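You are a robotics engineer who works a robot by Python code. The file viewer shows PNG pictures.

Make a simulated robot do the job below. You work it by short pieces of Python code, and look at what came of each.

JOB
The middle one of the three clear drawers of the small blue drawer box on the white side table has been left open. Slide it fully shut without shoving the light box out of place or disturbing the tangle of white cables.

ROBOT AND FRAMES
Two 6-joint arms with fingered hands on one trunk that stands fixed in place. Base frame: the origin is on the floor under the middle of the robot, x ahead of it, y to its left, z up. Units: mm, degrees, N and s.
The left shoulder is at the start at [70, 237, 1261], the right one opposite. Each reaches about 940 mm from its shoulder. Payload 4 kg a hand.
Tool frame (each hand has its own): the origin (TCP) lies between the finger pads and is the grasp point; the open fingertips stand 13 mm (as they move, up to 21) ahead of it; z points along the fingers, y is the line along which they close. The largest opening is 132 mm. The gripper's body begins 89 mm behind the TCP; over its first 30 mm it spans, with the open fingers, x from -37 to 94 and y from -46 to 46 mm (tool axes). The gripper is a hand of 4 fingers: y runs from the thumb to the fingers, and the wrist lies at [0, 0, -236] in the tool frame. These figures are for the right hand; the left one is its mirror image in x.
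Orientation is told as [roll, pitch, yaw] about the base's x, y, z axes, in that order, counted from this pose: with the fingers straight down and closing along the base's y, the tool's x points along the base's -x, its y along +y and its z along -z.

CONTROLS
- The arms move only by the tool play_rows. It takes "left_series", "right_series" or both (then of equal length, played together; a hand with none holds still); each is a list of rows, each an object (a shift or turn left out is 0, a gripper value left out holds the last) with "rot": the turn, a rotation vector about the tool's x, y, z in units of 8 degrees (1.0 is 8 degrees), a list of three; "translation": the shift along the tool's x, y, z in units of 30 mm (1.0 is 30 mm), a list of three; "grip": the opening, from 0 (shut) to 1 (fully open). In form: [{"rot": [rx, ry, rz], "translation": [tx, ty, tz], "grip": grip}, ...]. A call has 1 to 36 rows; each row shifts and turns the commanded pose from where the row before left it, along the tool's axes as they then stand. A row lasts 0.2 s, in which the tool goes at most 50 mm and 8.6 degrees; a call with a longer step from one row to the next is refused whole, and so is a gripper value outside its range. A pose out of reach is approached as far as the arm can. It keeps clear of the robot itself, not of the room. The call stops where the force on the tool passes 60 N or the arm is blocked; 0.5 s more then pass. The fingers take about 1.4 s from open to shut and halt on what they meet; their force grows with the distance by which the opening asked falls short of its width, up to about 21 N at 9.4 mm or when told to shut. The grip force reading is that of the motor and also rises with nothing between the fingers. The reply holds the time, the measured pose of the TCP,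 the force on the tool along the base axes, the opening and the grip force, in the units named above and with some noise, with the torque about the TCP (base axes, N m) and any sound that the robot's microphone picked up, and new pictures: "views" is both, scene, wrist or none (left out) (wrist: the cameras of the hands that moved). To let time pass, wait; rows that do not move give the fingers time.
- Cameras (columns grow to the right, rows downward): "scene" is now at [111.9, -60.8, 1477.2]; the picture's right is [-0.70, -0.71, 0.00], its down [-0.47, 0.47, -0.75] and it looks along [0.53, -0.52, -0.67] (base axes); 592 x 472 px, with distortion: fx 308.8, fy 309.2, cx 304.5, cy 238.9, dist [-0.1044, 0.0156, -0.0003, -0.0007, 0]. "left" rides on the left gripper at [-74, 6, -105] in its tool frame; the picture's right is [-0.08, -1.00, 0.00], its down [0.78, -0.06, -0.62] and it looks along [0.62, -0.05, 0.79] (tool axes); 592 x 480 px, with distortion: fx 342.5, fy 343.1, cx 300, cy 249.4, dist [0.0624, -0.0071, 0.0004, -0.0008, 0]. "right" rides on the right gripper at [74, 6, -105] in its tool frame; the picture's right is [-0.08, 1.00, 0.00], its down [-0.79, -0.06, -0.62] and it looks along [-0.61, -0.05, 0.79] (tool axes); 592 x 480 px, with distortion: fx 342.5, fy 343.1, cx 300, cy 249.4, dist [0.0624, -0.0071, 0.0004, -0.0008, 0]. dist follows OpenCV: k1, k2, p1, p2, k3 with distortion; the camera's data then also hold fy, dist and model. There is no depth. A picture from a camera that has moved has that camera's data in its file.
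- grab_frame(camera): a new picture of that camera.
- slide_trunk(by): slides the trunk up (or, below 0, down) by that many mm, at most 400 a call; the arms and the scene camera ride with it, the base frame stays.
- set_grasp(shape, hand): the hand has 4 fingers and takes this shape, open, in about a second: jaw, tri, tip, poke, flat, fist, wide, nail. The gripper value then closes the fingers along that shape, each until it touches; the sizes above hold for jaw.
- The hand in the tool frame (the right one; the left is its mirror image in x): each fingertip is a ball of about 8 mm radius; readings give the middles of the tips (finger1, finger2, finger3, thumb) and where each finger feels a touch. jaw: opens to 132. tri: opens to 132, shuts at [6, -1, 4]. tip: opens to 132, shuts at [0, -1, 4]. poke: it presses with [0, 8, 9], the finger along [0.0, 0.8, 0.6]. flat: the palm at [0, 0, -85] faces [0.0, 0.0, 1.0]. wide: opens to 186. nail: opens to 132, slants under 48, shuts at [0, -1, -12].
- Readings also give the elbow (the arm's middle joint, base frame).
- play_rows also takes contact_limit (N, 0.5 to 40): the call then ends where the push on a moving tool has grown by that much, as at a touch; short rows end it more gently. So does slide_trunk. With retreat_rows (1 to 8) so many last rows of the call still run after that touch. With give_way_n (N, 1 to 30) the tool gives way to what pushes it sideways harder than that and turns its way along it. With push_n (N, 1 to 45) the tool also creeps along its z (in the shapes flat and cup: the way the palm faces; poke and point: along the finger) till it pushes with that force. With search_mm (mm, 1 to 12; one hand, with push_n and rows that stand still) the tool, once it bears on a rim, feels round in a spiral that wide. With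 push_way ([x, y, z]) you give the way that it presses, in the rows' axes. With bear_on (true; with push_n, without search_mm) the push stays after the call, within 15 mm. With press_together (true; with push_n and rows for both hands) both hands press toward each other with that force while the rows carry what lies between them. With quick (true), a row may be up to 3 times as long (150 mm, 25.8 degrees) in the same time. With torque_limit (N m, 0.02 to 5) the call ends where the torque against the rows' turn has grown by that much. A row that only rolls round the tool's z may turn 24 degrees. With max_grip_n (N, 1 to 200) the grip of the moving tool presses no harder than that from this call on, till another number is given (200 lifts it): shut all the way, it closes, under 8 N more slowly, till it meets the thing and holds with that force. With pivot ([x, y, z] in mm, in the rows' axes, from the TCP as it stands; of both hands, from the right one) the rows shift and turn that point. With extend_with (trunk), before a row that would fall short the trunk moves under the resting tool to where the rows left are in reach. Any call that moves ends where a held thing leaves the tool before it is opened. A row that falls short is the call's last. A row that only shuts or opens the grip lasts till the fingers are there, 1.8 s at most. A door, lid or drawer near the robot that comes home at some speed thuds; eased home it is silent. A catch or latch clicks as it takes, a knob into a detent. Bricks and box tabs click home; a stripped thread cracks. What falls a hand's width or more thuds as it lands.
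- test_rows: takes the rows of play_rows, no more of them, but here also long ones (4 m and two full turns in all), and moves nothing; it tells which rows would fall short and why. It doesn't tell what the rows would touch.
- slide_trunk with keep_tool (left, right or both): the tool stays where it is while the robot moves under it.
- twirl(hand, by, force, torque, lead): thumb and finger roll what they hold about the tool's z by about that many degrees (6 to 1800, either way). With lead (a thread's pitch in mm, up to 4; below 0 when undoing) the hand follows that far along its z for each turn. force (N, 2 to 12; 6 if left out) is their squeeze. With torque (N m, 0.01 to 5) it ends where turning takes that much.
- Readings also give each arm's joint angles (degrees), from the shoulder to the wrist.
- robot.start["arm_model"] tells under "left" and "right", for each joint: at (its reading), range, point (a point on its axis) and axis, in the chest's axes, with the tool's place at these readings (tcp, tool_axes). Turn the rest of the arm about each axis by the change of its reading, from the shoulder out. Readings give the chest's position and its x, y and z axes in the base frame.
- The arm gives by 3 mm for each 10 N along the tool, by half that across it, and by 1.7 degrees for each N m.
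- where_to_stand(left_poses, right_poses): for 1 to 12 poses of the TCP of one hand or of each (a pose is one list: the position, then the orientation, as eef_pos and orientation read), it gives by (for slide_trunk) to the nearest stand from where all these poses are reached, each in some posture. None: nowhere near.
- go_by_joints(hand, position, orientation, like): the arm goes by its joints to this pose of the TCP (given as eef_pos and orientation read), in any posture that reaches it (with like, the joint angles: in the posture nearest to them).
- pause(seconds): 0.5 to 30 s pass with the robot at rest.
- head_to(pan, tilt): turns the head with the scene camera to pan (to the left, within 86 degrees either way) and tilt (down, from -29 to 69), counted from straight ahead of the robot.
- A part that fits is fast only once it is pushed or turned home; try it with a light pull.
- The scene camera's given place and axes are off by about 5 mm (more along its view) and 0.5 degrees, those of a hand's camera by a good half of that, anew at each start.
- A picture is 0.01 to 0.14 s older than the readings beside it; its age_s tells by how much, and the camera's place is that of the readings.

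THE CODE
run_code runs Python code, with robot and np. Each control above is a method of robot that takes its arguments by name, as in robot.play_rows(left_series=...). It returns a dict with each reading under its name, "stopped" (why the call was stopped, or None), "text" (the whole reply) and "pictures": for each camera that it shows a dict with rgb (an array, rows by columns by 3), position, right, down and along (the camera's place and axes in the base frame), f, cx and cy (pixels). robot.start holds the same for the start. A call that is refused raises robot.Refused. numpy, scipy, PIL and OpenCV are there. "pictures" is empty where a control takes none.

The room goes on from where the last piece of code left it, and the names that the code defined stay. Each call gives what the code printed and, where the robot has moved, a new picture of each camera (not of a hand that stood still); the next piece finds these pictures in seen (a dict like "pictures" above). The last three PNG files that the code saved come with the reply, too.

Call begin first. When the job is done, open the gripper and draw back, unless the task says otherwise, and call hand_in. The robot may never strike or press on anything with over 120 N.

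Request:
begin()

```text
The code runs in /workdir/runs/start0.
t: 0.0
left_eef_pos: [700.0, 236.8, 949.4]
left_orientation: [0.1, 0.0, -0.1]
left_force: [0.0, -0.6, 0.5]
left_ft_torque: [0.01, -0.01, 0.01]
left_gripper_width: 131.8
left_gripper_force: 0.0
left_shape: jaw
left_fingertips: [[-22.9, 74.7, 4.7], [0.4, 73.5, 4.5], [23.3, 74.3, 5.1], [-0.1, -75.9, 3.3]]
left_joint angles: [53.2, 0.0, 0.0, 61.7, 0.0, -114.9, 90.0]
left_elbow: [374.4, 235.3, 1070.4]
right_eef_pos: [430.3, -469.0, 1026.5]
right_orientation: [0.0, 0.1, -0.1]
right_force: [0.3, -0.3, -0.2]
right_ft_torque: [0.05, 0.02, 0.03]
right_gripper_width: 132.2
right_gripper_force: 0.0
right_shape: jaw
right_fingertips: [[22.1, 74.0, 4.7], [0.9, 74.3, 4.4], [-23.3, 74.0, 5.1], [0.9, -75.4, 4.2]]
right_joint angles: [11.1, 73.8, 0.0, 115.3, 80.1, -106.9, -64.5]
right_elbow: [117.8, -580.4, 1171.0]
trunk travel left (down, up): [-744.0, 196.0]
chest position: [0.8, 0.5, 1261.1]
chest axes: [[1.0, -0.0003, -0.0003], [0.0003, 1.0, 0.0001], [0.0003, -0.0001, 1.0]]
head pan, tilt: [-44.6, 41.8]
at 0 s; pictures: scene, right, left
```

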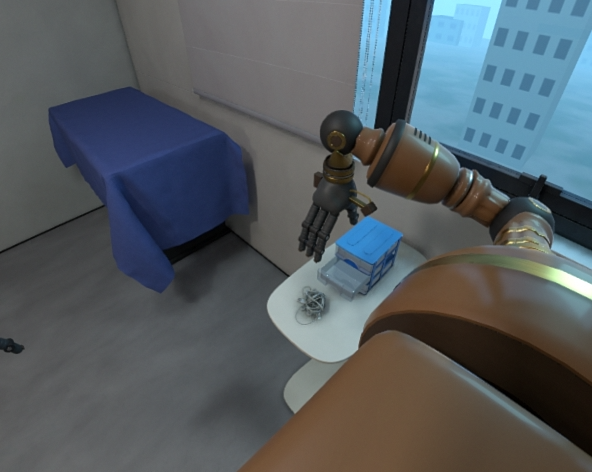

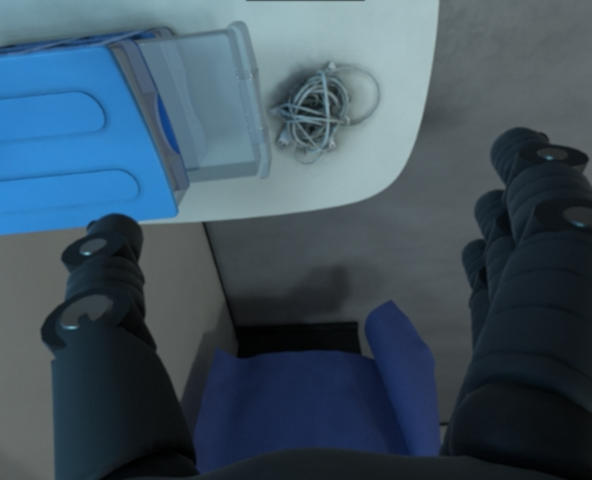

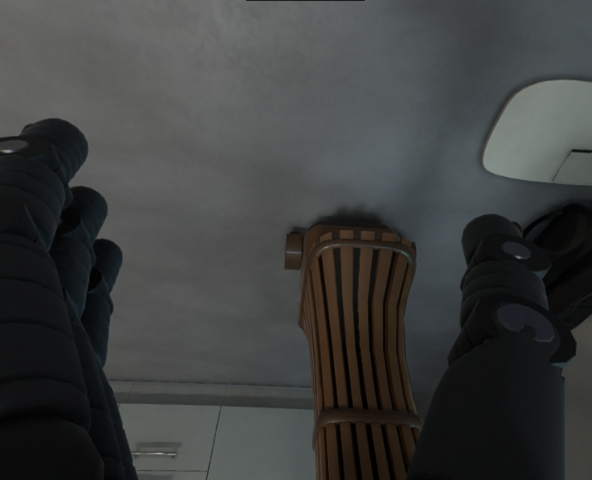

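```python
import cv2, json
from PIL import Image
S=robot.start
print(S.keys())
for k,p in S['pictures'].items():
    print(k,{a:(b if a!='rgb' else b.shape) for a,b in p.items()})
print(S['arm_model'])
def crop(p,box,sc,name):
    im=Image.fromarray(p['rgb'].astype(np.uint8)).crop(box)
    im=im.resize((im.width*sc,im.height*sc),Image.BICUBIC); im.save(name)
crop(S['pictures']['scene'],(250,190,450,390),5,'a.png')
crop(S['pictures']['right'],(0,0,450,260),3,'b.png')
```

```text
dict_keys(['stopped', 'text', 't', 'left_eef_pos', 'left_orientation', 'left_force', 'left_ft_torque', 'left_gripper_width', 'left_gripper_force', 'left_shape', 'left_fingertips', 'left_joint angles', 'left_elbow', 'right_eef_pos', 'right_orientation', 'right_force', 'right_ft_torque', 'right_gripper_width', 'right_gripper_force', 'right_shape', 'right_fingertips', 'right_joint angles', 'right_elbow', 'trunk travel left (down, up)', 'chest position', 'chest axes', 'head pan, tilt', 'pictures', 'arm_model'])
scene {'position': array([ 111.9,  -60.8, 1477.2]), 'right': array([-7.024e-01, -7.118e-01,  2.000e-04]), 'down': array([-0.4749,  0.4684, -0.7451]), 'along': array([ 0.5303, -0.5234, -0.667 ]), 'f': 308.8, 'cx': 304.5, 'cy': 238.9, 'fy': 309.2, 'dist': array([-0.1044,  0.0156, -0.0003, -0.0007,  0.    ]), 'model': 'radial', 'age_s': 0.046, 'rgb': (472, 592, 3)}
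right {'position': array([ 356.7, -461.9, 1131.4]), 'right': array([ 7.830e-02,  9.969e-01, -1.000e-04]), 'down': array([ 0.7851, -0.0615,  0.6163]), 'along': array([ 0.6144, -0.0483, -0.7875]), 'f': 342.5, 'cx': 300.0, 'cy': 249.4, 'fy': 343.1, 'dist': array([ 0.0624, -0.0071,  0.0004, -0.0008,  0.    ]), 'model': 'radial', 'age_s': 0.041, 'rgb': (480, 592, 3)}
left {'position': array([ 773.4,  241.3, 1055.4]), 'right': array([ 0.0782, -0.997 ,  0.    ]), 'down': array([-0.7844, -0.0615,  0.6172]), 'along': array([-0.6152, -0.0483, -0.7869]), 'f': 342.5, 'cx': 300.0, 'cy': 249.4, 'fy': 343.1, 'dist': array([ 0.0624, -0.0071,  0.0004, -0.0008,  0.    ]), 'model': 'radial', 'age_s': 0.032, 'rgb': (480, 592, 3)}
{'left': {'at': [53.19, 0.01, 0.0, 61.67, 0.01, -114.87, 90.03], 'range': [[-66.0, 170.0], [-23.0, 147.0], [0.0, 0.0], [2.0, 144.0], [-164.0, 164.0], [-115.0, 115.0], [-172.0, 172.0]], 'point': [[69.6, 163.9, 0.3], [69.6, 236.8, 0.3], [155.7, 236.8, -64.1], [375.3, 236.8, -189.4], [487.6, 236.8, -171.7], [698.4, 236.9, -74.0], [698.4, 236.8, -129.0]], 'axis': [[0.0, -1.0, 0.0001], [0.599, 0.0001, 0.8008], [0.0, 0.0, 0.0], [0.0001, -1.0, 0.0], [-0.9072, -0.0001, -0.4207], [0.0, -1.0, 0.0002], [-0.0001, 0.0002, 1.0]], 'slides': [False, False, False, False, False, False, False], 'tcp': [698.4, 236.8, -310.4], 'tool_axes': [[-1.0, -0.0006, -0.0001], [-0.0006, 1.0, -0.0002], [0.0001, -0.0002, -1.0]]}, 'right': {'at': [11.1, 73.8, 0.0, 115.34, 80.06, -106.94, -64.53], 'range': [[-66.0, 170.0], [-23.0, 147.0], [0.0, 0.0], [2.0, 144.0], [-164.0, 164.0], [-115.0, 115.0], [-172.0, 172.0]], 'point': [[69.6, -163.7, 0.3], [69.6, -236.6, 0.3], [75.4, -339.9, -29.1], [119.5, -580.8, -91.8], [228.6, -563.0, -65.1], [429.3, -467.6, 2.6], [429.3, -467.6, -52.4]], 'axis': [[0.0, -1.0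, 0.0001], [-0.9812, 0.0, -0.1928], [0.0, 0.0, 0.0], [-0.1851, -0.2789, 0.9423], [0.8638, 0.411, 0.2914], [0.4296, -0.903, 0.0003], [0.0001, -0.0003, -1.0]], 'slides': [False, False, False, False, False, False, False], 'tcp': [429.3, -467.6, -233.7], 'tool_axes': [[-1.0, 0.0006, -0.0001], [0.0006, 1.0, -0.0003], [0.0001, -0.0003, -1.0]]}}
at 0 s; pictures: a.png, b.png
```

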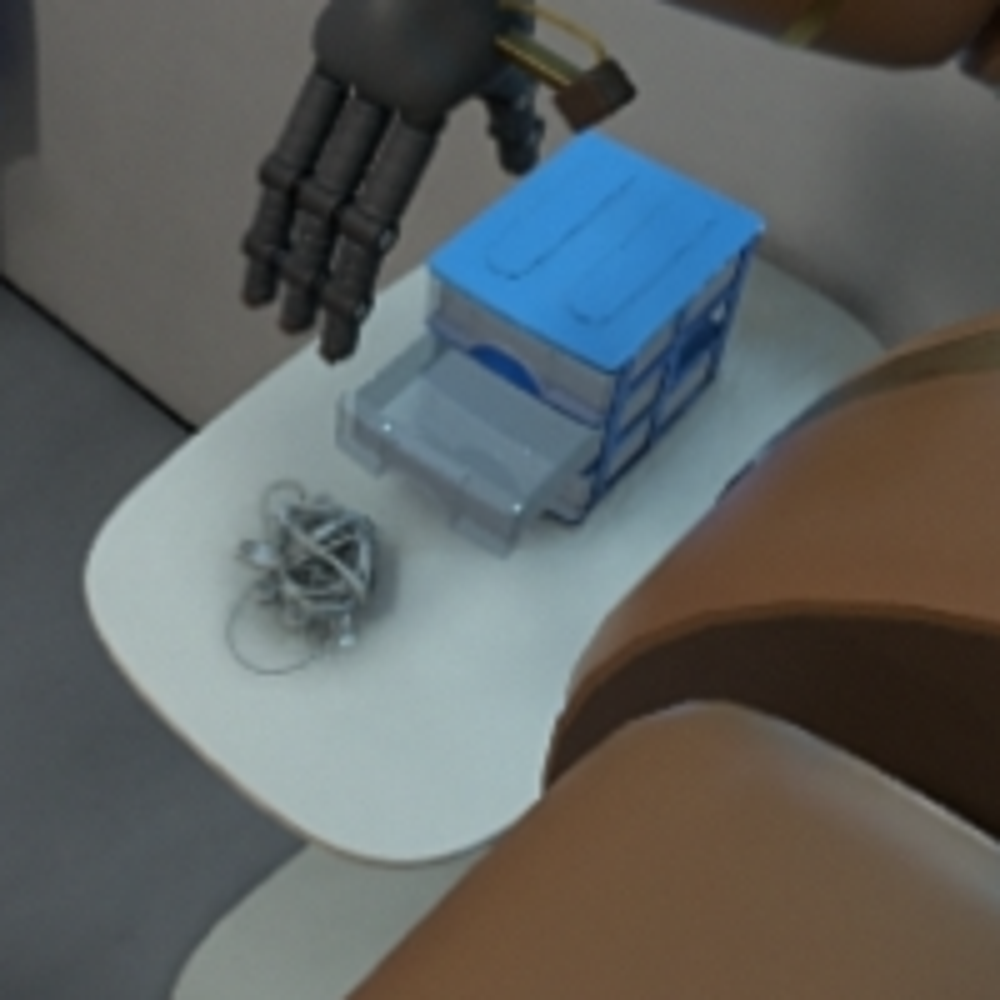

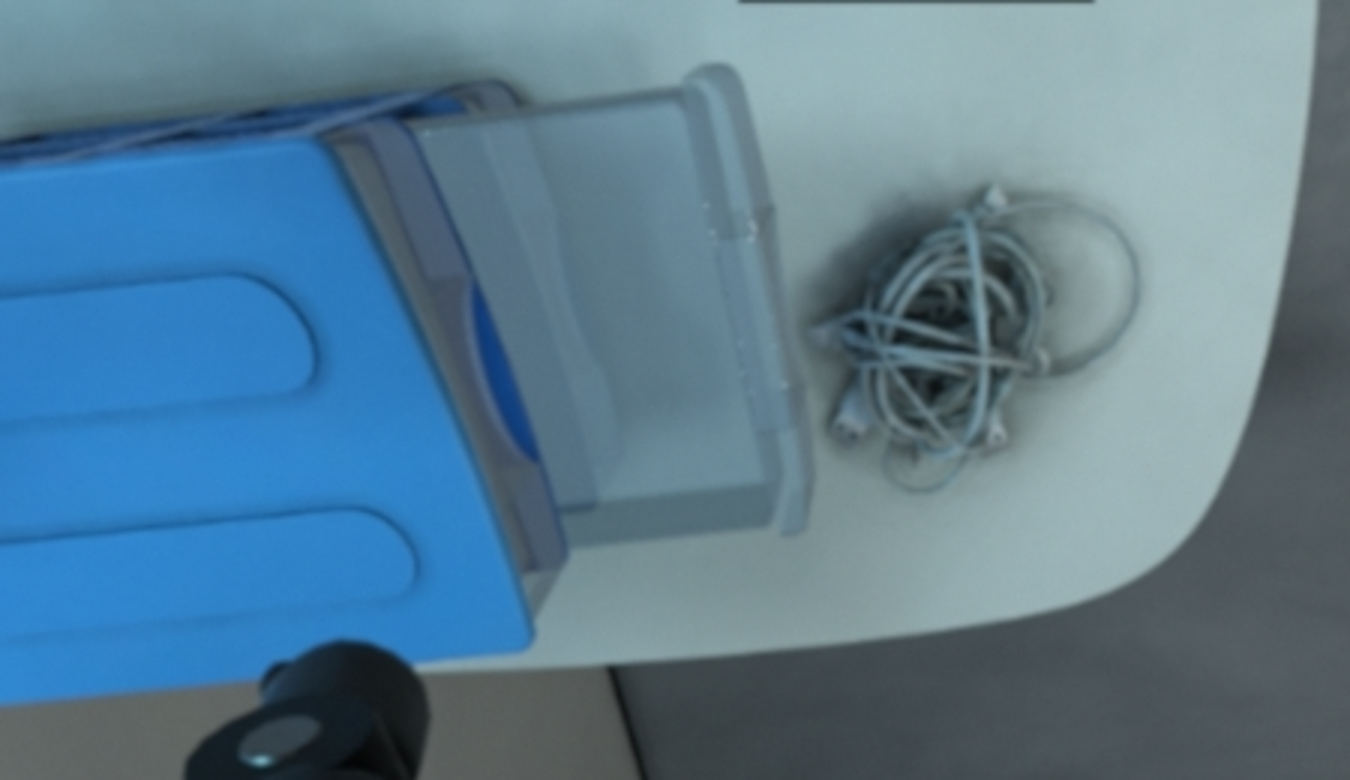

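```python
from scipy.spatial.transform import Rotation as Rot
np.set_printoptions(precision=1,suppress=True)
def KD(p): return np.array([[p['f'],0,p['cx']],[0,p.get('fy',p['f']),p['cy']],[0,0,1]]), np.array(p['dist'],float)
def ray(p,uv):
    K,D=KD(p)
    x=cv2.undistortPoints(np.array([[uv]],float),K,D)[0,0]
    d=x[0]*np.array(p['right'])+x[1]*np.array(p['down'])+np.array(p['along'])
    return np.array(p['position'],float),d/np.linalg.norm(d)
def tri(*obs):
    A=np.zeros((3,3));b=np.zeros(3);rs=[ray(p,uv) for p,uv in obs]
    for o,d in rs:
        M=np.eye(3)-np.outer(d,d);A+=M;b+=M@o
    X=np.linalg.solve(A,b)
    return X,np.array([np.linalg.norm(np.cross(X-o,d)) for o,d in rs])
def onz(p,uv,z):
    o,d=ray(p,uv);return o+d*(z-o[2])/d[2]
def proj(p,X):
    K,D=KD(p);R=np.array([p['right'],p['down'],p['along']])
    Xc=(np.atleast_2d(X)-np.array(p['position']))@R.T
    return cv2.projectPoints(Xc.astype(float),np.zeros(3),np.zeros(3),K,D)[0][:,0]
s0=S['pictures']['scene'];r0=S['pictures']['right']
sc=lambda u,v:(250+u/5-.5,190+v/5-.5)
rc=lambda u,v:(u/3-.5,v/3-.5)
for n,a,b in [('top fn',(615,372),(325,140)),('top ff',(428,265),(535,648)),('drawer near top',(522,510),(720,68)),('drawer far top',(345,397),(800,533)),('cable',(315,555),(950,340)),('box bottom near',(578,522),(505,85)),('loop',(232,650),(1135,275))]:
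    print(n,*tri((s0,sc(*a)),(r0,rc(*b))))
```

```text
top fn [ 382.5 -578.3  891.5] [0.2 0.2]
top ff [ 508.9 -577.5  883.3] [2.6 2.6]
drawer near top [ 379.6 -505.5  843.9] [0.1 0.1]
drawer far top [ 503.  -504.9  833.4] [2.4 2.4]
cable [ 470.6 -452.3  765.9] [4.6 4.6]
box bottom near [ 387.1 -583.6  756.5] [0.7 0.7]
loop [ 464.2 -385.3  745.3] [8.2 8.2]
at 0 s; pictures: none, as the robot has not moved
```

```python
R0=np.diag([-1.,1,-1])
def Rof(o): return Rot.from_euler('xyz',o,degrees=True).as_matrix()@R0
def Oof(R): return Rot.from_matrix(R@R0.T).as_euler('xyz',degrees=True)
last=dict(S)
def rows_to(p0,Ra,p1,Rb,step=25,ang=6,grip=None):
    p0=np.array(p0,float);p1=np.array(p1,float)
    rv=Rot.from_matrix(Ra.T@Rb).as_rotvec()
    n=int(max(1,np.ceil(np.linalg.norm(p1-p0)/step),np.ceil(np.degrees(np.linalg.norm(rv))/ang)))
    rows=[];R=Ra.copy()
    for i in range(n):
        r={'translation':(R.T@(p1-p0)/n/30).tolist(),'rot':(np.degrees(rv)/n/8).tolist()}
        if grip is not None:r['grip']=grip
        rows.append(r);R=R@Rot.from_rotvec(rv/n).as_matrix()
    return rows
def show(r,h='right'):
    global last
    last=r
    print('t',r['t'],'stopped',r['stopped'],{k[len(h)+1:]:r[k] for k in r if k.startswith(h) and k[len(h)+1:] in('eef_pos','orientation','force','ft_torque','joint angles','elbow','gripper_width')})
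def mk(p,R,h='right',**k): return rows_to(last[h+'_eef_pos'],Rof(last[h+'_orientation']),p,R,**k)
def go(p,R,h='right',step=25,ang=6,grip=None,**k):
    r=robot.play_rows(**{h+'_series':mk(p,R,h,step=step,ang=ang,grip=grip)},**k);show(r,h);return r
def Rtilt(th,yaw=-90):
    return Rot.from_euler('x',-th,degrees=True).as_matrix()@Rof([0,0,yaw])
print(np.round(Rtilt(30),2).tolist())
rows=mk([441,-420,960],Rtilt(20))
print(robot.test_rows(right_series=rows)['text'])
```

```text
[[-0.0, 1.0, 0.0], [0.87, 0.0, -0.5], [-0.5, -0.0, -0.87]]
right hand would fall short: row 8, 9, 10, 11, 12, 13, 14, 15, 16 (row 8: joint 5 at its end (1 is at the shoulder); short by 3.0 mm and 3.0 degrees; the last pose is in reach with the trunk moved by 150.0 mm; with extend_with the robot looks for a place from which the rows are in reach)
right fingertips at the last pose, as now bent (base frame): [[514.0, -398.0, 948.0], [514.0, -420.0, 956.0], [514.0, -442.0, 964.0], [365.0, -420.0, 957.0]]
at 0 s; pictures: scene
```

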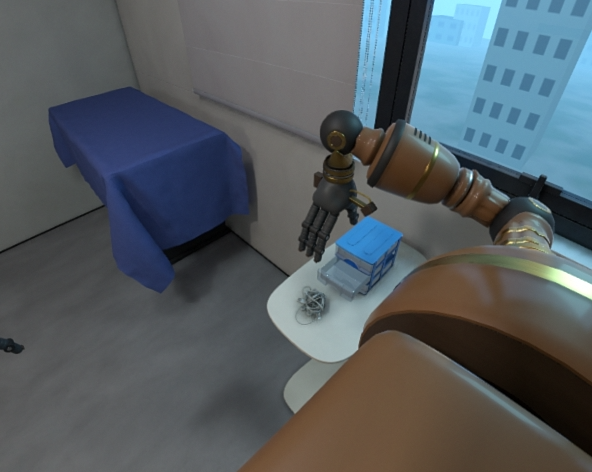

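```python
from scipy.optimize import least_squares
AM=S['arm_model']
def fk(q,h='right',chest=None):
    m=AM[h];chest=np.array(last['chest position'] if chest is None else chest,float)
    R=np.eye(3);t=np.zeros(3);pts=[]
    for i in range(7):
        a=np.array(m['axis'][i]);p=np.array(m['point'][i])
        pts.append(R@p+t+chest)
        if np.linalg.norm(a)<.5: continue
        Ri=Rot.from_rotvec(a/np.linalg.norm(a)*np.radians(q[i]-m['at'][i])).as_matrix()
        t=R@(p-Ri@p)+t;R=R@Ri
    return R@np.array(m['tcp'])+t+chest,R@np.array(m['tool_axes']).T,pts
def ik(p,R,q0=None,h='right',chest=None):
    q0=np.array(last[h+'_joint angles'] if q0 is None else q0,float)
    idx=[0,1,3,4,5,6]
    def f(x):
        q=np.zeros(7);q[idx]=x;P,Rr,_=fk(q,h,chest)
        return np.r_[P-p,Rot.from_matrix(Rr.T@R).as_rotvec()*200]
    s=least_squares(f,q0[idx]);q=np.zeros(7);q[idx]=s.x
    return q,np.linalg.norm(s.fun),fk(q,h,chest)[2][3]
for cz in (1261,1350,1450):
  for th in (0,20,35,50):
    for y in (-490,-580):
        print(cz,th,y,*ik(np.array([441,y,820.]),Rtilt(th),chest=[.8,.5,cz]))
```

```text
1261 0 -490 [ -0.6  51.6   0.  101.   52.  -96.2   8.6] 1.0287175373472743e-09 [  99.4 -516.9 1038.3]
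1261 0 -580 [-57.6 120.5   0.   88.4 122.6 -33.3  -2.5] 1.4831633605591415e-12 [ 240.7 -544.9 1332.7]
1261 20 -490 [-62.3 142.6   0.  107.6  77.5 -33.4  65.3] 6.02779095005032e-11 [ 337.  -453.9 1365.9]
1261 20 -580 [-60.4 129.1   0.   98.5  80.8 -35.7  45.7] 3.6971859561163516e-13 [ 282.3 -514.2 1345.9]
1261 35 -490 [   1.1   24.9    0.   108.2  -10.7 -108.9   -4. ] 4.72746371981264e-13 [ 108.1 -386.9  936.8]
1261 35 -580 [  -0.4   40.4    0.   101.4    5.5 -101.     1.3] 6.234234030999685e-13 [  99.7 -468.2  988. ]
1261 50 -490 [   0.2   14.1    0.   105.   -36.9 -102.3   -9.2] 4.643665993537319e-13 [ 103.1 -323.1  913.7]
1261 50 -580 [ -0.5  29.6   0.  100.1 -20.6 -99.1  -3.2] 3.656282571684452e-13 [  98.9 -413.3  949.5]
1350 0 -490 [ -0.5  41.1   0.   90.6  41.1 -90.    0.4] 1.8772066659530115e-13 [  99.2 -471.9 1080.1]
1350 0 -580 [-79.2 132.    0.   77.6 157.3 -21.2 -26.3] 1.4649415847636659e-12 [ 311.6 -502.7 1364.5]
1350 20 -490 [-78.9 150.3   0.   96.7  73.  -23.9  76.7] 6.073022458389627e-13 [ 382.  -413.5 1380. ]
1350 20 -580 [-79.4 139.5   0.   87.5  82.3 -22.1  54.8] 4.0603230850126293e-10 [ 343.9 -469.1 1369.7]
1350 35 -490 [ -0.6  19.6   0.   96.1 -15.5 -95.4  -1.3] 2.8035804729607483e-13 [  97.9 -356.2 1012.3]
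1350 35 -580 [ -0.3  31.9   0.   89.2  -3.1 -89.    0.2] 2.1769101243602984e-10 [  99.9 -425.5 1045.8]
1350 50 -490 [ -0.5  11.    0.   91.2 -39.  -90.6  -0.4] 2.5096977861443415e-12 [  98.9 -304.3  998.2]
1350 50 -580 [  0.1  23.3   0.   86.2 -26.8 -86.6   1.7] 1.7702161545935676e-13 [ 102.1 -377.6 1021. ]
1450 0 -490 [  2.8  31.6   0.   73.8  32.3 -79.1  -8.6] 5.717937344296974e-12 [ 116.7 -424.1 1147.1]
1450 0 -580 [-102.2  142.3    0.    58.7   19.5   22.8  124.9] 6.147850058592895e-13 [ 341.1 -455.2 1359.8]
1450 20 -490 [-96.8 157.4   0.   79.6  77.2 -16.3  80. ] 4.838646343839633e-11 [ 395.3 -373.7 1380.2]
1450 20 -580 [-99.7 148.8   0.   69.5  98.6 -12.3  49.7] 2.6854377259085125e-13 [ 367.3 -421.9 1368.1]
1450 35 -490 [  1.6  14.8   0.   77.6 -20.5 -79.7   3.4] 2.326712777139161e-13 [ 111.3 -327.8 1104.8]
1450 35 -580 [  3.7  24.4   0.   70.  -11.1 -73.4   1.7] 3.022837585031343e-13 [ 122.7 -384.  1126.5]
1450 50 -490 [  3.4   8.3   0.   70.  -43.  -77.3  10.9] 8.424995642506047e-12 [ 122.6 -287.8 1098.1]
1450 50 -580 [  5.3  17.7   0.   64.1 -34.3 -71.6  10.2] 3.2672746593220325e-13 [ 133.  -345.  1113.2]
at 0 s; pictures: none, as the robot has not moved
```

```python
r=robot.slide_trunk(by=140);show(r)
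rows=mk([441,-420,960],Rtilt(20))
t=robot.test_rows(right_series=rows)['text'];print(t)
if 'fall short' not in t or 'would fall short:' not in t:
    r=go([441,-420,960],Rtilt(20))
```

```text
t 2.3 stopped None {'eef_pos': [429.2, -467.2, 1166.0], 'orientation': [0.0, 0.2, -0.1], 'force': [-0.1, 0.7, -0.1], 'ft_torque': [0.01, 0.01, 0.04], 'gripper_width': 132.2, 'joint angles': [11.2, 73.6, 0.0, 115.3, 80.0, -107.1, -64.5], 'elbow': [117.6, -580.5, 1308.1]}
every row is in reach
right fingertips at the last pose, as now bent (base frame): [[516.0, -401.0, 949.0], [516.0, -422.0, 957.0], [516.0, -444.0, 965.0], [367.0, -422.0, 957.0]]
t 6.5 stopped None {'eef_pos': [441.9, -419.9, 961.1], 'orientation': [0.3, -19.8, -89.8], 'force': [0.6, -0.2, -0.1], 'ft_torque': [0.03, 0.0, 0.01], 'gripper_width': 132.2, 'joint angles': [2.8, 23.9, 0.0, 112.4, 4.5, -114.7, 0.6], 'elbow': [119.5, -380.6, 1073.7]}
at 7 s; pictures: scene, right, left
```

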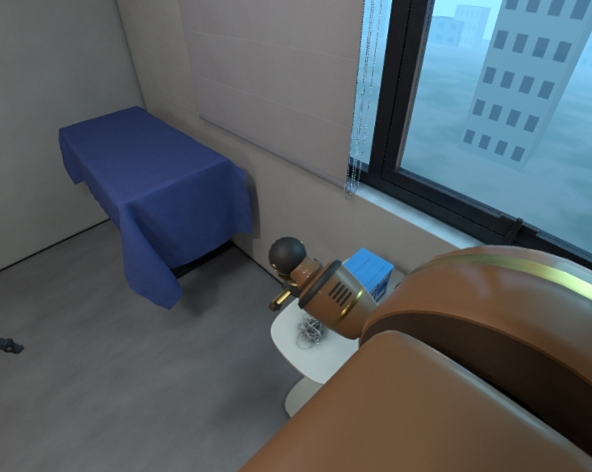

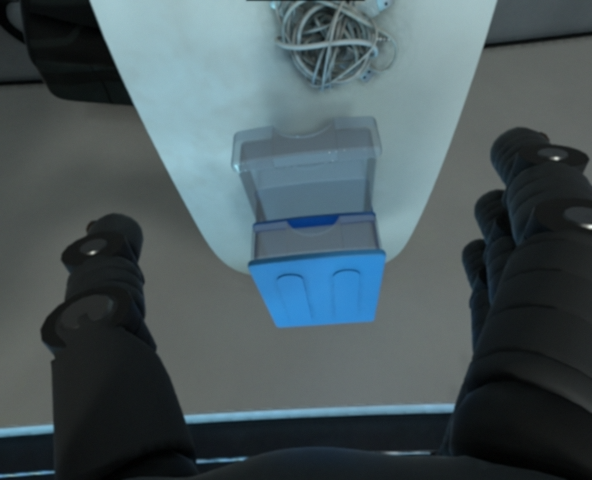

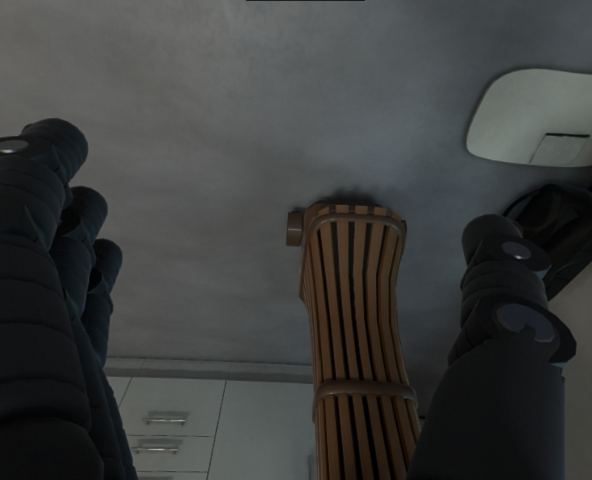

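```python
r1=seen['right'];s1=seen['scene']
crop(r1,(210,90,410,340),5,'a.png')
crop(r1,(230,0,430,130),5,'b.png')
print({k:v for k,v in r1.items() if k!='rgb'})
```

```text
{'position': array([ 447.1, -314.7, 1034.9]), 'right': array([ 1. , -0.1,  0. ]), 'down': array([-0.1, -0.5,  0.8]), 'along': array([-0. , -0.8, -0.5]), 'f': 342.5, 'cx': 300.0, 'cy': 249.4, 'fy': 343.1, 'dist': array([ 0.1, -0. ,  0. , -0. ,  0. ]), 'model': 'radial', 'age_s': 0.041}
at 7 s; pictures: a.png, b.png
```

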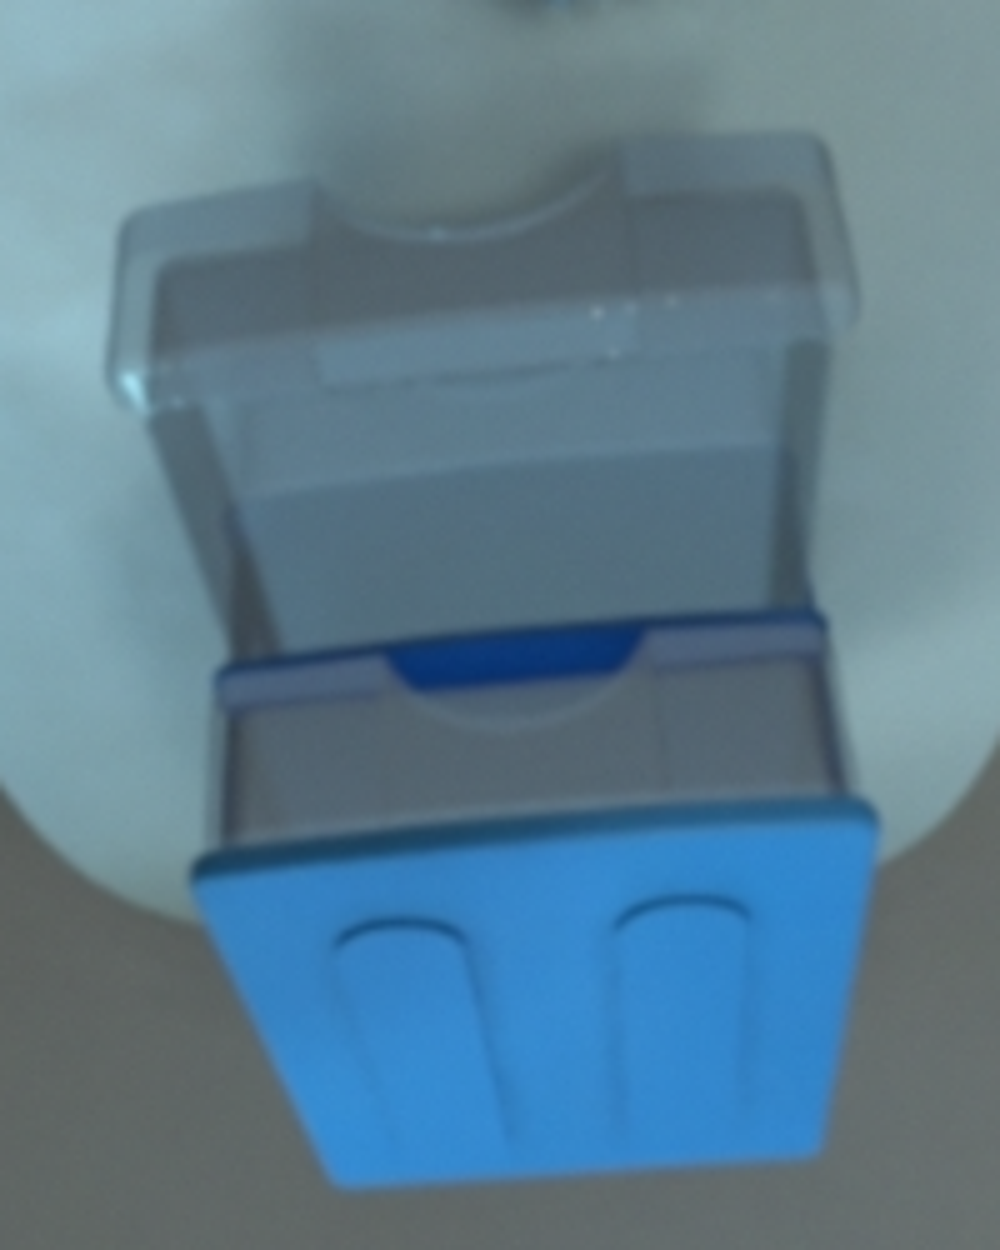

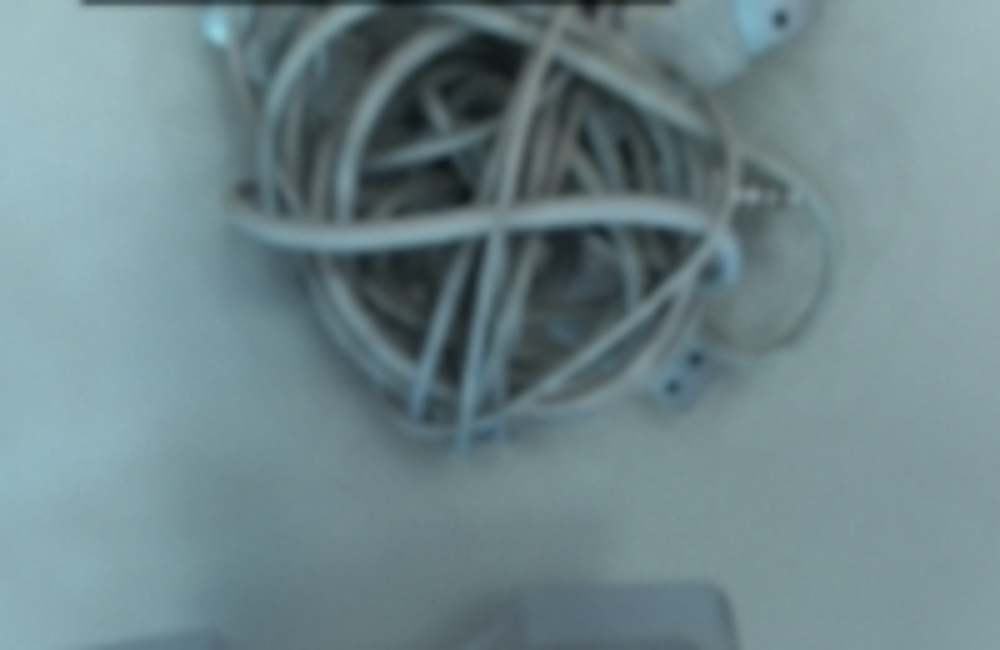

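```python
c1=lambda u,v:(210+u/5-.5,90+v/5-.5)
c2=lambda u,v:(230+u/5-.5,v/5-.5)
P={}
for n,a,b,c in [('top fn',(615,370),(325,142),(195,880)),('top ff',(428,263),(533,648),(878,820)),('top bn',(765,225),None,(337,1190)),('top bf',(592,130),None,(823,1155)),
  ('drawer near top',(522,510),(722,68),(115,385)),('drawer far top',(345,397),(805,530),(855,295)),('drawer near bot',(507,555),None,(122,215)),('drawer far bot',(337,440),None,(822,135)),
  ('topdrawer notch L',None,(473,280),(385,655)),('topdrawer notch R',None,(540,462),(645,627))]:
    obs=[(r1,c1(*c))]
    if a:obs.append((s0,sc(*a)))
    if b:obs.append((r0,rc(*b)))
    P[n],e=tri(*obs);print(n,P[n],e)
print('cable cross',*tri((r1,c2(497,222)),(r0,rc(983,360))))
print('plug',*tri((r1,c2(683,375)),(r0,rc(848,432))))
```

```text
top fn [ 386.  -585.5  879.9] [2.1 3.6 2.2]
top ff [ 511.3 -580.8  878.4] [2.2 4.2 2.2]
top bn [ 393.4 -748.3  880.7] [1.8 1.8]
top bf [ 522.2 -751.8  877.5] [3.2 3.2]
drawer near top [ 383.5 -509.1  832.2] [3.3 3.8 3.7]
drawer far top [ 503.4 -504.   830.4] [2.2 3.9 2.3]
drawer near bot [ 385.8 -507.2  794.7] [2.2 2.2]
drawer far bot [ 500.4 -492.8  807.4] [2.5 2.5]
topdrawer notch L [ 422.1 -582.6  831.1] [0.2 0.2]
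topdrawer notch R [ 473.1 -580.7  830. ] [0.2 0.2]
cable cross [ 466.1 -443.8  788.4] [0.3 0.3]
plug [ 501.8 -493.7  746.7] [0.4 0.4]
at 7 s; pictures: none, as the robot has not moved
```

```python
for n,b,c in [('top fn',(325,142),(195,880)),('top ff',(533,648),(878,820)),('drawer near top',(722,68),(115,385)),('drawer far top',(805,530),(855,295)),('glint',(785,386),(598,313)),('drawer wall far',(773,525),(830,345)),('drawer wall near',(683,90),(148,418))]:
    print(n,*tri((r1,c1(*c)),(r0,rc(*b))))
r=robot.set_grasp(shape='poke',hand='right');print(r['text']);last=r
```

```text
top fn [ 385.3 -585.8  877. ] [0.8 0.8]
top ff [ 510.2 -581.4  876. ] [0. 0.]
drawer near top [ 383.3 -508.6  828.5] [2.7 2.7]
drawer far top [ 503.4 -504.7  826.1] [0.4 0.4]
glint [ 461.2 -505.5  823.1] [2.9 2.9]
drawer wall far [ 500.8 -514.7  826.1] [0.3 0.3]
drawer wall near [ 386.7 -519.2  825.8] [2.2 2.2]
t: 8.1
left_eef_pos: [700.0, 237.0, 1090.0]
left_orientation: [0.1, 0.1, -0.1]
left_force: [0.8, -0.3, -0.1]
left_ft_torque: [0.03, -0.02, 0.0]
left_gripper_width: 131.8
left_gripper_force: 0.1
left_shape: jaw
left_fingertips: [[-22.9, 74.7, 4.7], [0.4, 73.5, 4.5], [23.3, 74.3, 5.1], [-0.1, -75.9, 3.3]]
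left_joint angles: [53.2, 0.1, 0.0, 61.7, 0.0, -114.9, 90.0]
left_elbow: [374.6, 236.6, 1213.7]
right_eef_pos: [441.2, -420.0, 961.3]
right_orientation: [0.3, -19.8, -89.8]
right_force: [-0.4, 0.2, 0.2]
right_ft_torque: [-0.03, 0.0, 0.03]
right_gripper_width: 0.3
right_gripper_force: 0.0
right_shape: poke
right_fingertips: [[23.1, 8.6, -28.7], [0.1, 8.4, -31.8], [-23.6, 9.2, -28.9], [-0.5, 5.8, 3.5]]
right_joint angles: [2.8, 24.0, 0.0, 112.6, 4.6, -114.8, 0.6]
right_elbow: [117.4, -383.8, 1075.1]
trunk travel left (down, up): [-884.0, 56.0]
chest position: [1.0, 0.8, 1400.3]
chest axes: [[1.0, -0.0003, -0.0003], [0.0003, 1.0, -0.0001], [0.0003, 0.0001, 1.0]]
head pan, tilt: [-44.6, 41.8]
at 8 s; pictures: scene, right
```

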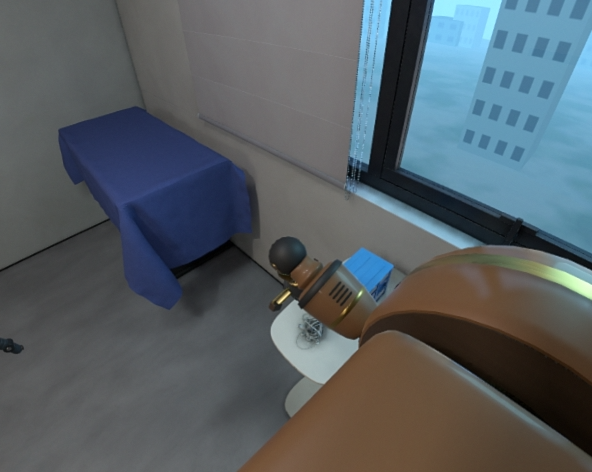

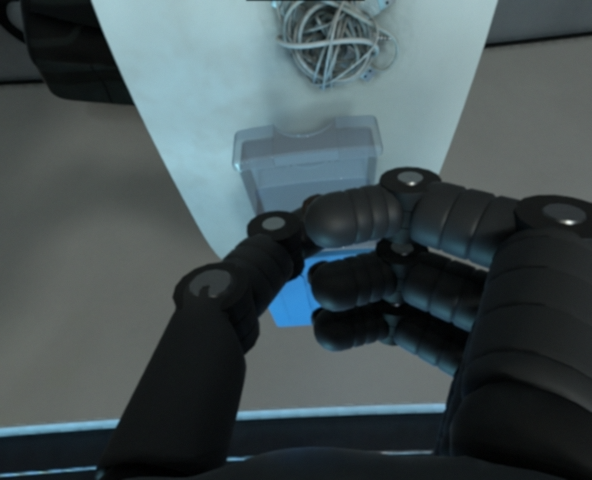

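```python
r2=seen['right']
Rt=Rof(last['right_orientation']);pt=np.array(last['right_eef_pos'])
def onx(uv,x):
    o,d=ray(r2,uv);o=Rt.T@(o-pt);d=Rt.T@d
    return o+d*(x-o[0])/d[0]
for n,uv,x in [('th1',(274,223),9),('th2',(211,284),11),('f1a',(410,178),32),('f1b',(553,213),34),('f1tip',(328,220),23)]:
    print(n,onx(uv,x))
pts={'thumbtip':([-.5,5.8,3.5],8),'th1':(np.r_[0,onx((274,223),9)[1:]],10),'th2':(np.r_[0,onx((211,284),11)[1:]],12)}
for x in(-23,23):
    pts[f'tip{x}']=([x,9,-29],8);pts[f'a{x}']=(np.r_[x,onx((410,178),32)[1:]],10);pts[f'b{x}']=(np.r_[x,onx((553,213),34)[1:]],12)
pts['cam']=([94,6,-89],0);pts['cam2']=([94,30,-89],0);pts['cam3']=([94,-20,-89],0)
def Rp(th,az): return Rot.from_euler('z',az,degrees=True).as_matrix()@Rtilt(th)
for th,az in[(45,0),(45,15),(45,25),(42,25),(50,30)]:
    R=Rp(th,az);t0=R@np.array(pts['thumbtip'][0])
    print(th,az,*ik(np.array([446,-540,818.]),R)[:1])
    for k,(p,rr) in pts.items():
        d=R@np.array(p)-t0;print('   ',k,d,'behind %.0f low %.0f'%(d[1]-rr+8,d[2]-rr))
```

```text
th1 [ 9.  -7.9 -7.8]
th2 [ 11.  -22.8 -38.5]
f1a [ 32.   30.3 -26.6]
f1b [ 34.   50.7 -48.9]
f1tip [ 23.    9.5 -29.4]
45 0 [  1.8  17.8   0.   80.  -27.5 -82.4   3.3]
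    thumbtip [0. 0. 0.] behind 0 low -8
    th1 [-13.7   8.4   7.7] behind 6 low -2
    th2 [-28.6  30.   29.3] behind 26 low 17
    tip-23 [ 3.2  7.1 38.9] behind 7 low 31
    a-23 [24.5  5.4 37.2] behind 3 low 27
    b-23 [44.9 21.1 52.9] behind 17 low 41
    tip23 [ 3.2 39.6  6.4] behind 40 low -2
    a23 [24.5 37.9  4.6] behind 36 low -5
    b23 [44.9 53.6 20.4] behind 50 low 8
    cam [  0.2 132.2  -1.4] behind 140 low -1
    cam2 [ 24.2 132.2  -1.4] behind 140 low -1
    cam3 [-25.8 132.2  -1.4] behind 140 low -1
45 15 [ -5.6  20.5   0.   87.  -24.7 -72.8  -5.5]
    thumbtip [0. 0. 0.] behind 0 low -8
    th1 [-15.4   4.5   7.7] behind 3 low -2
    th2 [-35.4  21.6  29.3] behind 18 low 17
    tip-23 [ 1.3  7.7 38.9] behind 8 low 31
    a-23 [22.3 11.5 37.2] behind 10 low 27
    b-23 [37.9 32.  52.9] behind 28 low 41
    tip23 [-7.2 39.1  6.4] behind 39 low -2
    a23 [13.9 42.9  4.6] behind 41 low -5
    b23 [29.5 63.4 20.4] behind 59 low 8
    cam [-34.  127.8  -1.4] behind 136 low -1
    cam2 [-10.8 134.   -1.4] behind 142 low -1
    cam3 [-59.1 121.   -1.4] behind 129 low -1
45 25 [-10.1  23.3   0.   90.5 -21.5 -65.7 -11. ]
    thumbtip [0. 0. 0.] behind 0 low -8
    th1 [-16.    1.8   7.7] behind -0 low -2
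    th2 [-38.6  15.1  29.3] behind 11 low 17
    tip-23 [-0.1  7.8 38.9] behind 8 low 31
    a-23 [19.9 15.2 37.2] behind 13 low 27
    b-23 [31.8 38.1 52.9] behind 34 low 41
    tip23 [-13.8  37.2   6.4] behind 37 low -2
    a23 [ 6.2 44.7  4.6] behind 43 low -5
    b23 [18.1 67.6 20.4] behind 64 low 8
    cam [-55.7 119.9  -1.4] behind 128 low -1
    cam2 [-33.9 130.1  -1.4] behind 138 low -1
    cam3 [-79.3 108.9  -1.4] behind 117 low -1
42 25 [ -9.8  24.8   0.   91.  -16.7 -67.  -12.7]
    thumbtip [0. 0. 0.] behind 0 low -8
    th1 [-15.8   1.4   8.1] behind -1 low -2
    th2 [-38.   13.7  30.9] behind 10 low 19
    tip-23 [ 0.8  5.9 39.2] behind 6 low 31
    a-23 [20.8 13.4 37.4] behind 11 low 27
    b-23 [33.  35.6 54. ] behind 32 low 42
    tip23 [-13.7  36.9   8.4] behind 37 low 0
    a23 [ 6.3 44.4  6.6] behind 42 low -3
    b23 [18.5 66.6 23.2] behind 63 low 11
    cam [-55.7 119.8   5.5] behind 128 low 6
    cam2 [-33.9 130.    5.5] behind 138 low 6
    cam3 [-79.2 108.8   5.5] behind 117 low 6
50 30 [-12.8  22.4   0.   90.6 -28.1 -59.5 -10. ]
    thumbtip [0. 0. 0.] behind 0 low -8
    th1 [-16.4   0.9   6.9] behind -1 low -3
    th2 [-41.   13.8  26.6] behind 10 low 15
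    tip-23 [-2.4 10.6 38.1] behind 11 low 30
    a-23 [16.9 19.7 36.6] behind 18 low 27
    b-23 [26.1 44.7 50.9] behind 41 low 39
    tip23 [-17.2  36.2   2.9] behind 36 low -5
    a23 [ 2.1 45.3  1.3] behind 43 low -9
    b23 [11.3 70.3 15.7] behind 66 low 4
    cam [-65.6 114.1 -12.9] behind 122 low -13
    cam2 [-44.8 126.1 -12.9] behind 134 low -13
    cam3 [-88.1 101.1 -12.9] behind 109 low -13
at 8 s; pictures: none, as the robot has not moved
```

```python
RP=Rp(45,15);TIP=np.array([-.5,5.8,3.5])
def tcp_for(tip,R=None): 
    R=RP if R is None else R
    return np.array(tip,float)-R@TIP
def tipnow(r=None):
    r=r or last
    return np.array(r['right_eef_pos'])+Rof(r['right_orientation'])@np.array(r['right_fingertips'][3])
p=tcp_for([442,-470,875])
t=robot.test_rows(right_series=mk(p,RP))['text'];print(t)
if 'every row' in t:
    r=go(p,RP,step=15,ang=4);print(tipnow())
```

```text
every row is in reach
right fingertips at the last pose, as now bent (base frame): [[435.0, -432.0, 881.0], [439.0, -445.0, 900.0], [444.0, -463.0, 914.0], [442.0, -471.0, 874.0]]
t 10.2 stopped None {'eef_pos': [435.0, -470.8, 877.0], 'orientation': [-0.5, -45.0, -74.9], 'force': [-0.2, -0.4, 0.1], 'ft_torque': [-0.01, 0.0, -0.01], 'gripper_width': 0.3, 'joint angles': [-8.4, 13.2, 0.0, 102.7, -31.0, -84.7, -11.5], 'elbow': [53.3, -317.7, 1050.3]}
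[ 436.3 -473.4  875.2]
at 10 s; pictures: scene, right
```

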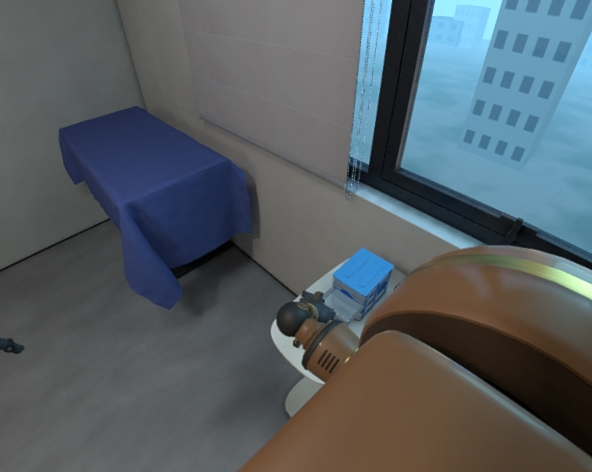

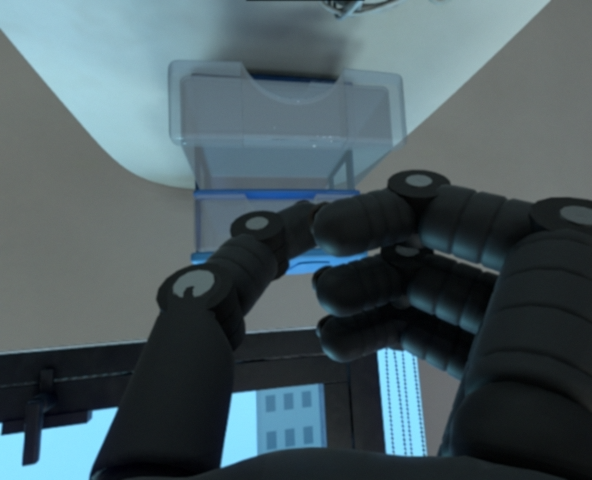

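```python
r3=seen['right'];s3=seen['scene']
print(last['right_fingertips'])
crop(r3,(150,30,430,290),4,'a.png')
crop(s3,(280,230,420,350),7,'b.png')
```

```text
[[23.3, 10.1, -33.2], [0.1, 10.6, -32.8], [-23.3, 10.7, -33.3], [-0.7, 0.6, 3.3]]
at 10 s; pictures: a.png, b.png
```

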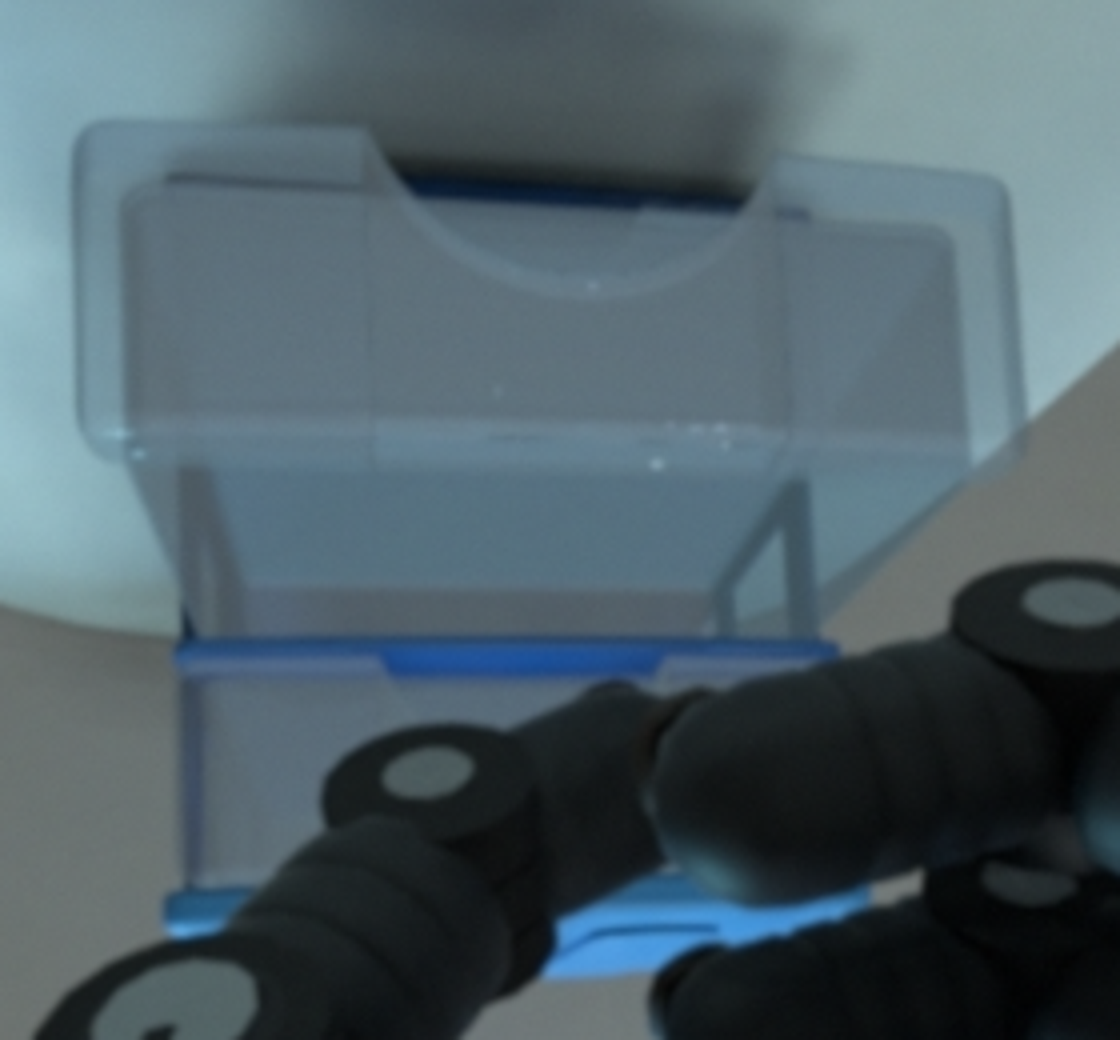

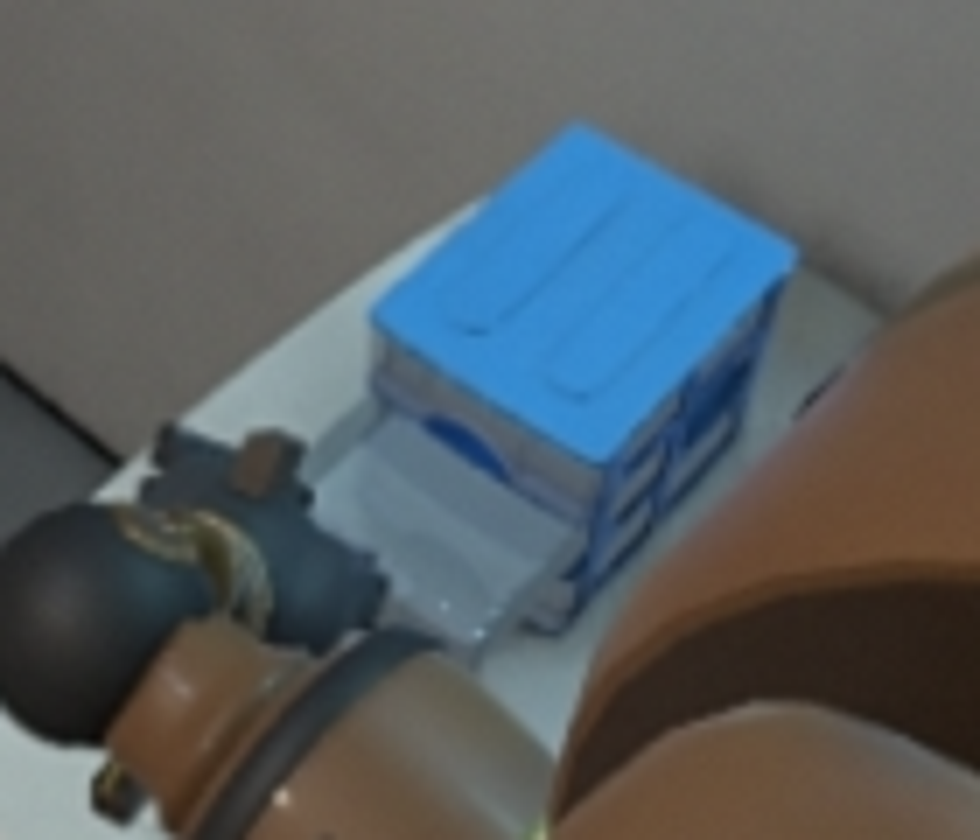

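```python
c3=lambda u,v:(150+u/4-.5,30+v/4-.5)
for n,b,c in [('mid notch L',(317,178),(368,129)),('mid notch R',(620,143),(780,154)),('mid notch top',(478,237),(575,296)),('mid rim L',(315,338),(374,424)),('mid rim R',(637,303),(792,436)),('top notch L',(385,655),(380,657)),('top notch R',(645,627),(668,657)),('top fn',(195,880),(167,925)),('top ff',(878,820),(872,903))]:
    print(n,*tri((r1,c1(*b)),(r3,c3(*c))))
for n,a,b,c in [('top notch L',(473,280),(385,655),(380,657)),('top notch R',(540,462),(645,627),(668,657)),('mid rim L',(757,232),(315,338),(374,424)),('mid rim R',(795,428),(637,303),(792,436))]:
    print(n,*tri((r0,rc(*a)),(r1,c1(*b)),(r3,c3(*c))))
```

```text
mid notch L [ 418.1 -507.3  785.3] [0.2 0.2]
mid notch R [ 470.3 -504.8  785.5] [0. 0.]
mid notch top [ 444.2 -507.2  804.3] [1.4 1.4]
mid rim L [ 417.7 -509.5  821.8] [0.4 0.4]
mid rim R [ 470.1 -506.3  822.5] [0. 0.]
top notch L [ 421.3 -586.2  828.4] [0.3 0.3]
top notch R [ 472.8 -581.8  829.1] [0.2 0.2]
top fn [ 384.6 -591.   874.4] [0.4 0.4]
top ff [ 510.4 -584.3  874.6] [0.6 0.6]
top notch L [ 421.8 -583.3  829.8] [0.8 0.5 0.9]
top notch R [ 472.9 -581.   829.5] [0.5 0.  0.5]
mid rim L [ 417.6 -506.3  823.9] [0.7 1.2 0.5]
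mid rim R [ 469.8 -503.7  824.4] [0.8 0.7 0.9]
at 10 s; pictures: none, as the robot has not moved
```

```python
TIP=np.array([-.5,0.6,3.4])
r=go(tcp_for([443,-482,815]),RP,step=8,contact_limit=3);print(tipnow(),r['right_fingertips'])
r=robot.pause(seconds=0.6);show(r);print(tipnow(),r['right_fingertips'])
```

```text
t 13.2 stopped None {'eef_pos': [442.3, -478.4, 816.7], 'orientation': [0.4, -45.2, -75.5], 'force': [0.7, -0.6, -1.7], 'ft_torque': [0.04, -0.01, -0.02], 'gripper_width': 0.3, 'joint angles': [-6.5, 12.1, 0.0, 90.6, -33.0, -75.4, -5.9], 'elbow': [62.1, -314.8, 1050.5]}
[ 443.6 -481.   814.9] [[23.3, 10.1, -33.2], [0.1, 10.6, -32.8], [-23.3, 10.7, -33.3], [-0.7, 0.6, 3.3]]
t 13.8 stopped None {'eef_pos': [442.1, -478.7, 817.2], 'orientation': [0.5, -45.1, -75.7], 'force': [1.1, -0.4, -0.5], 'ft_torque': [0.0, 0.01, 0.01], 'gripper_width': 0.3, 'joint angles': [-6.5, 12.1, 0.0, 90.7, -33.0, -75.4, -5.9], 'elbow': [62.1, -314.8, 1050.5]}
[ 443.4 -481.3  815.4] [[23.3, 10.1, -33.2], [0.1, 10.6, -32.8], [-23.3, 10.7, -33.3], [-0.7, 0.6, 3.3]]
at 14 s; pictures: scene, right
```

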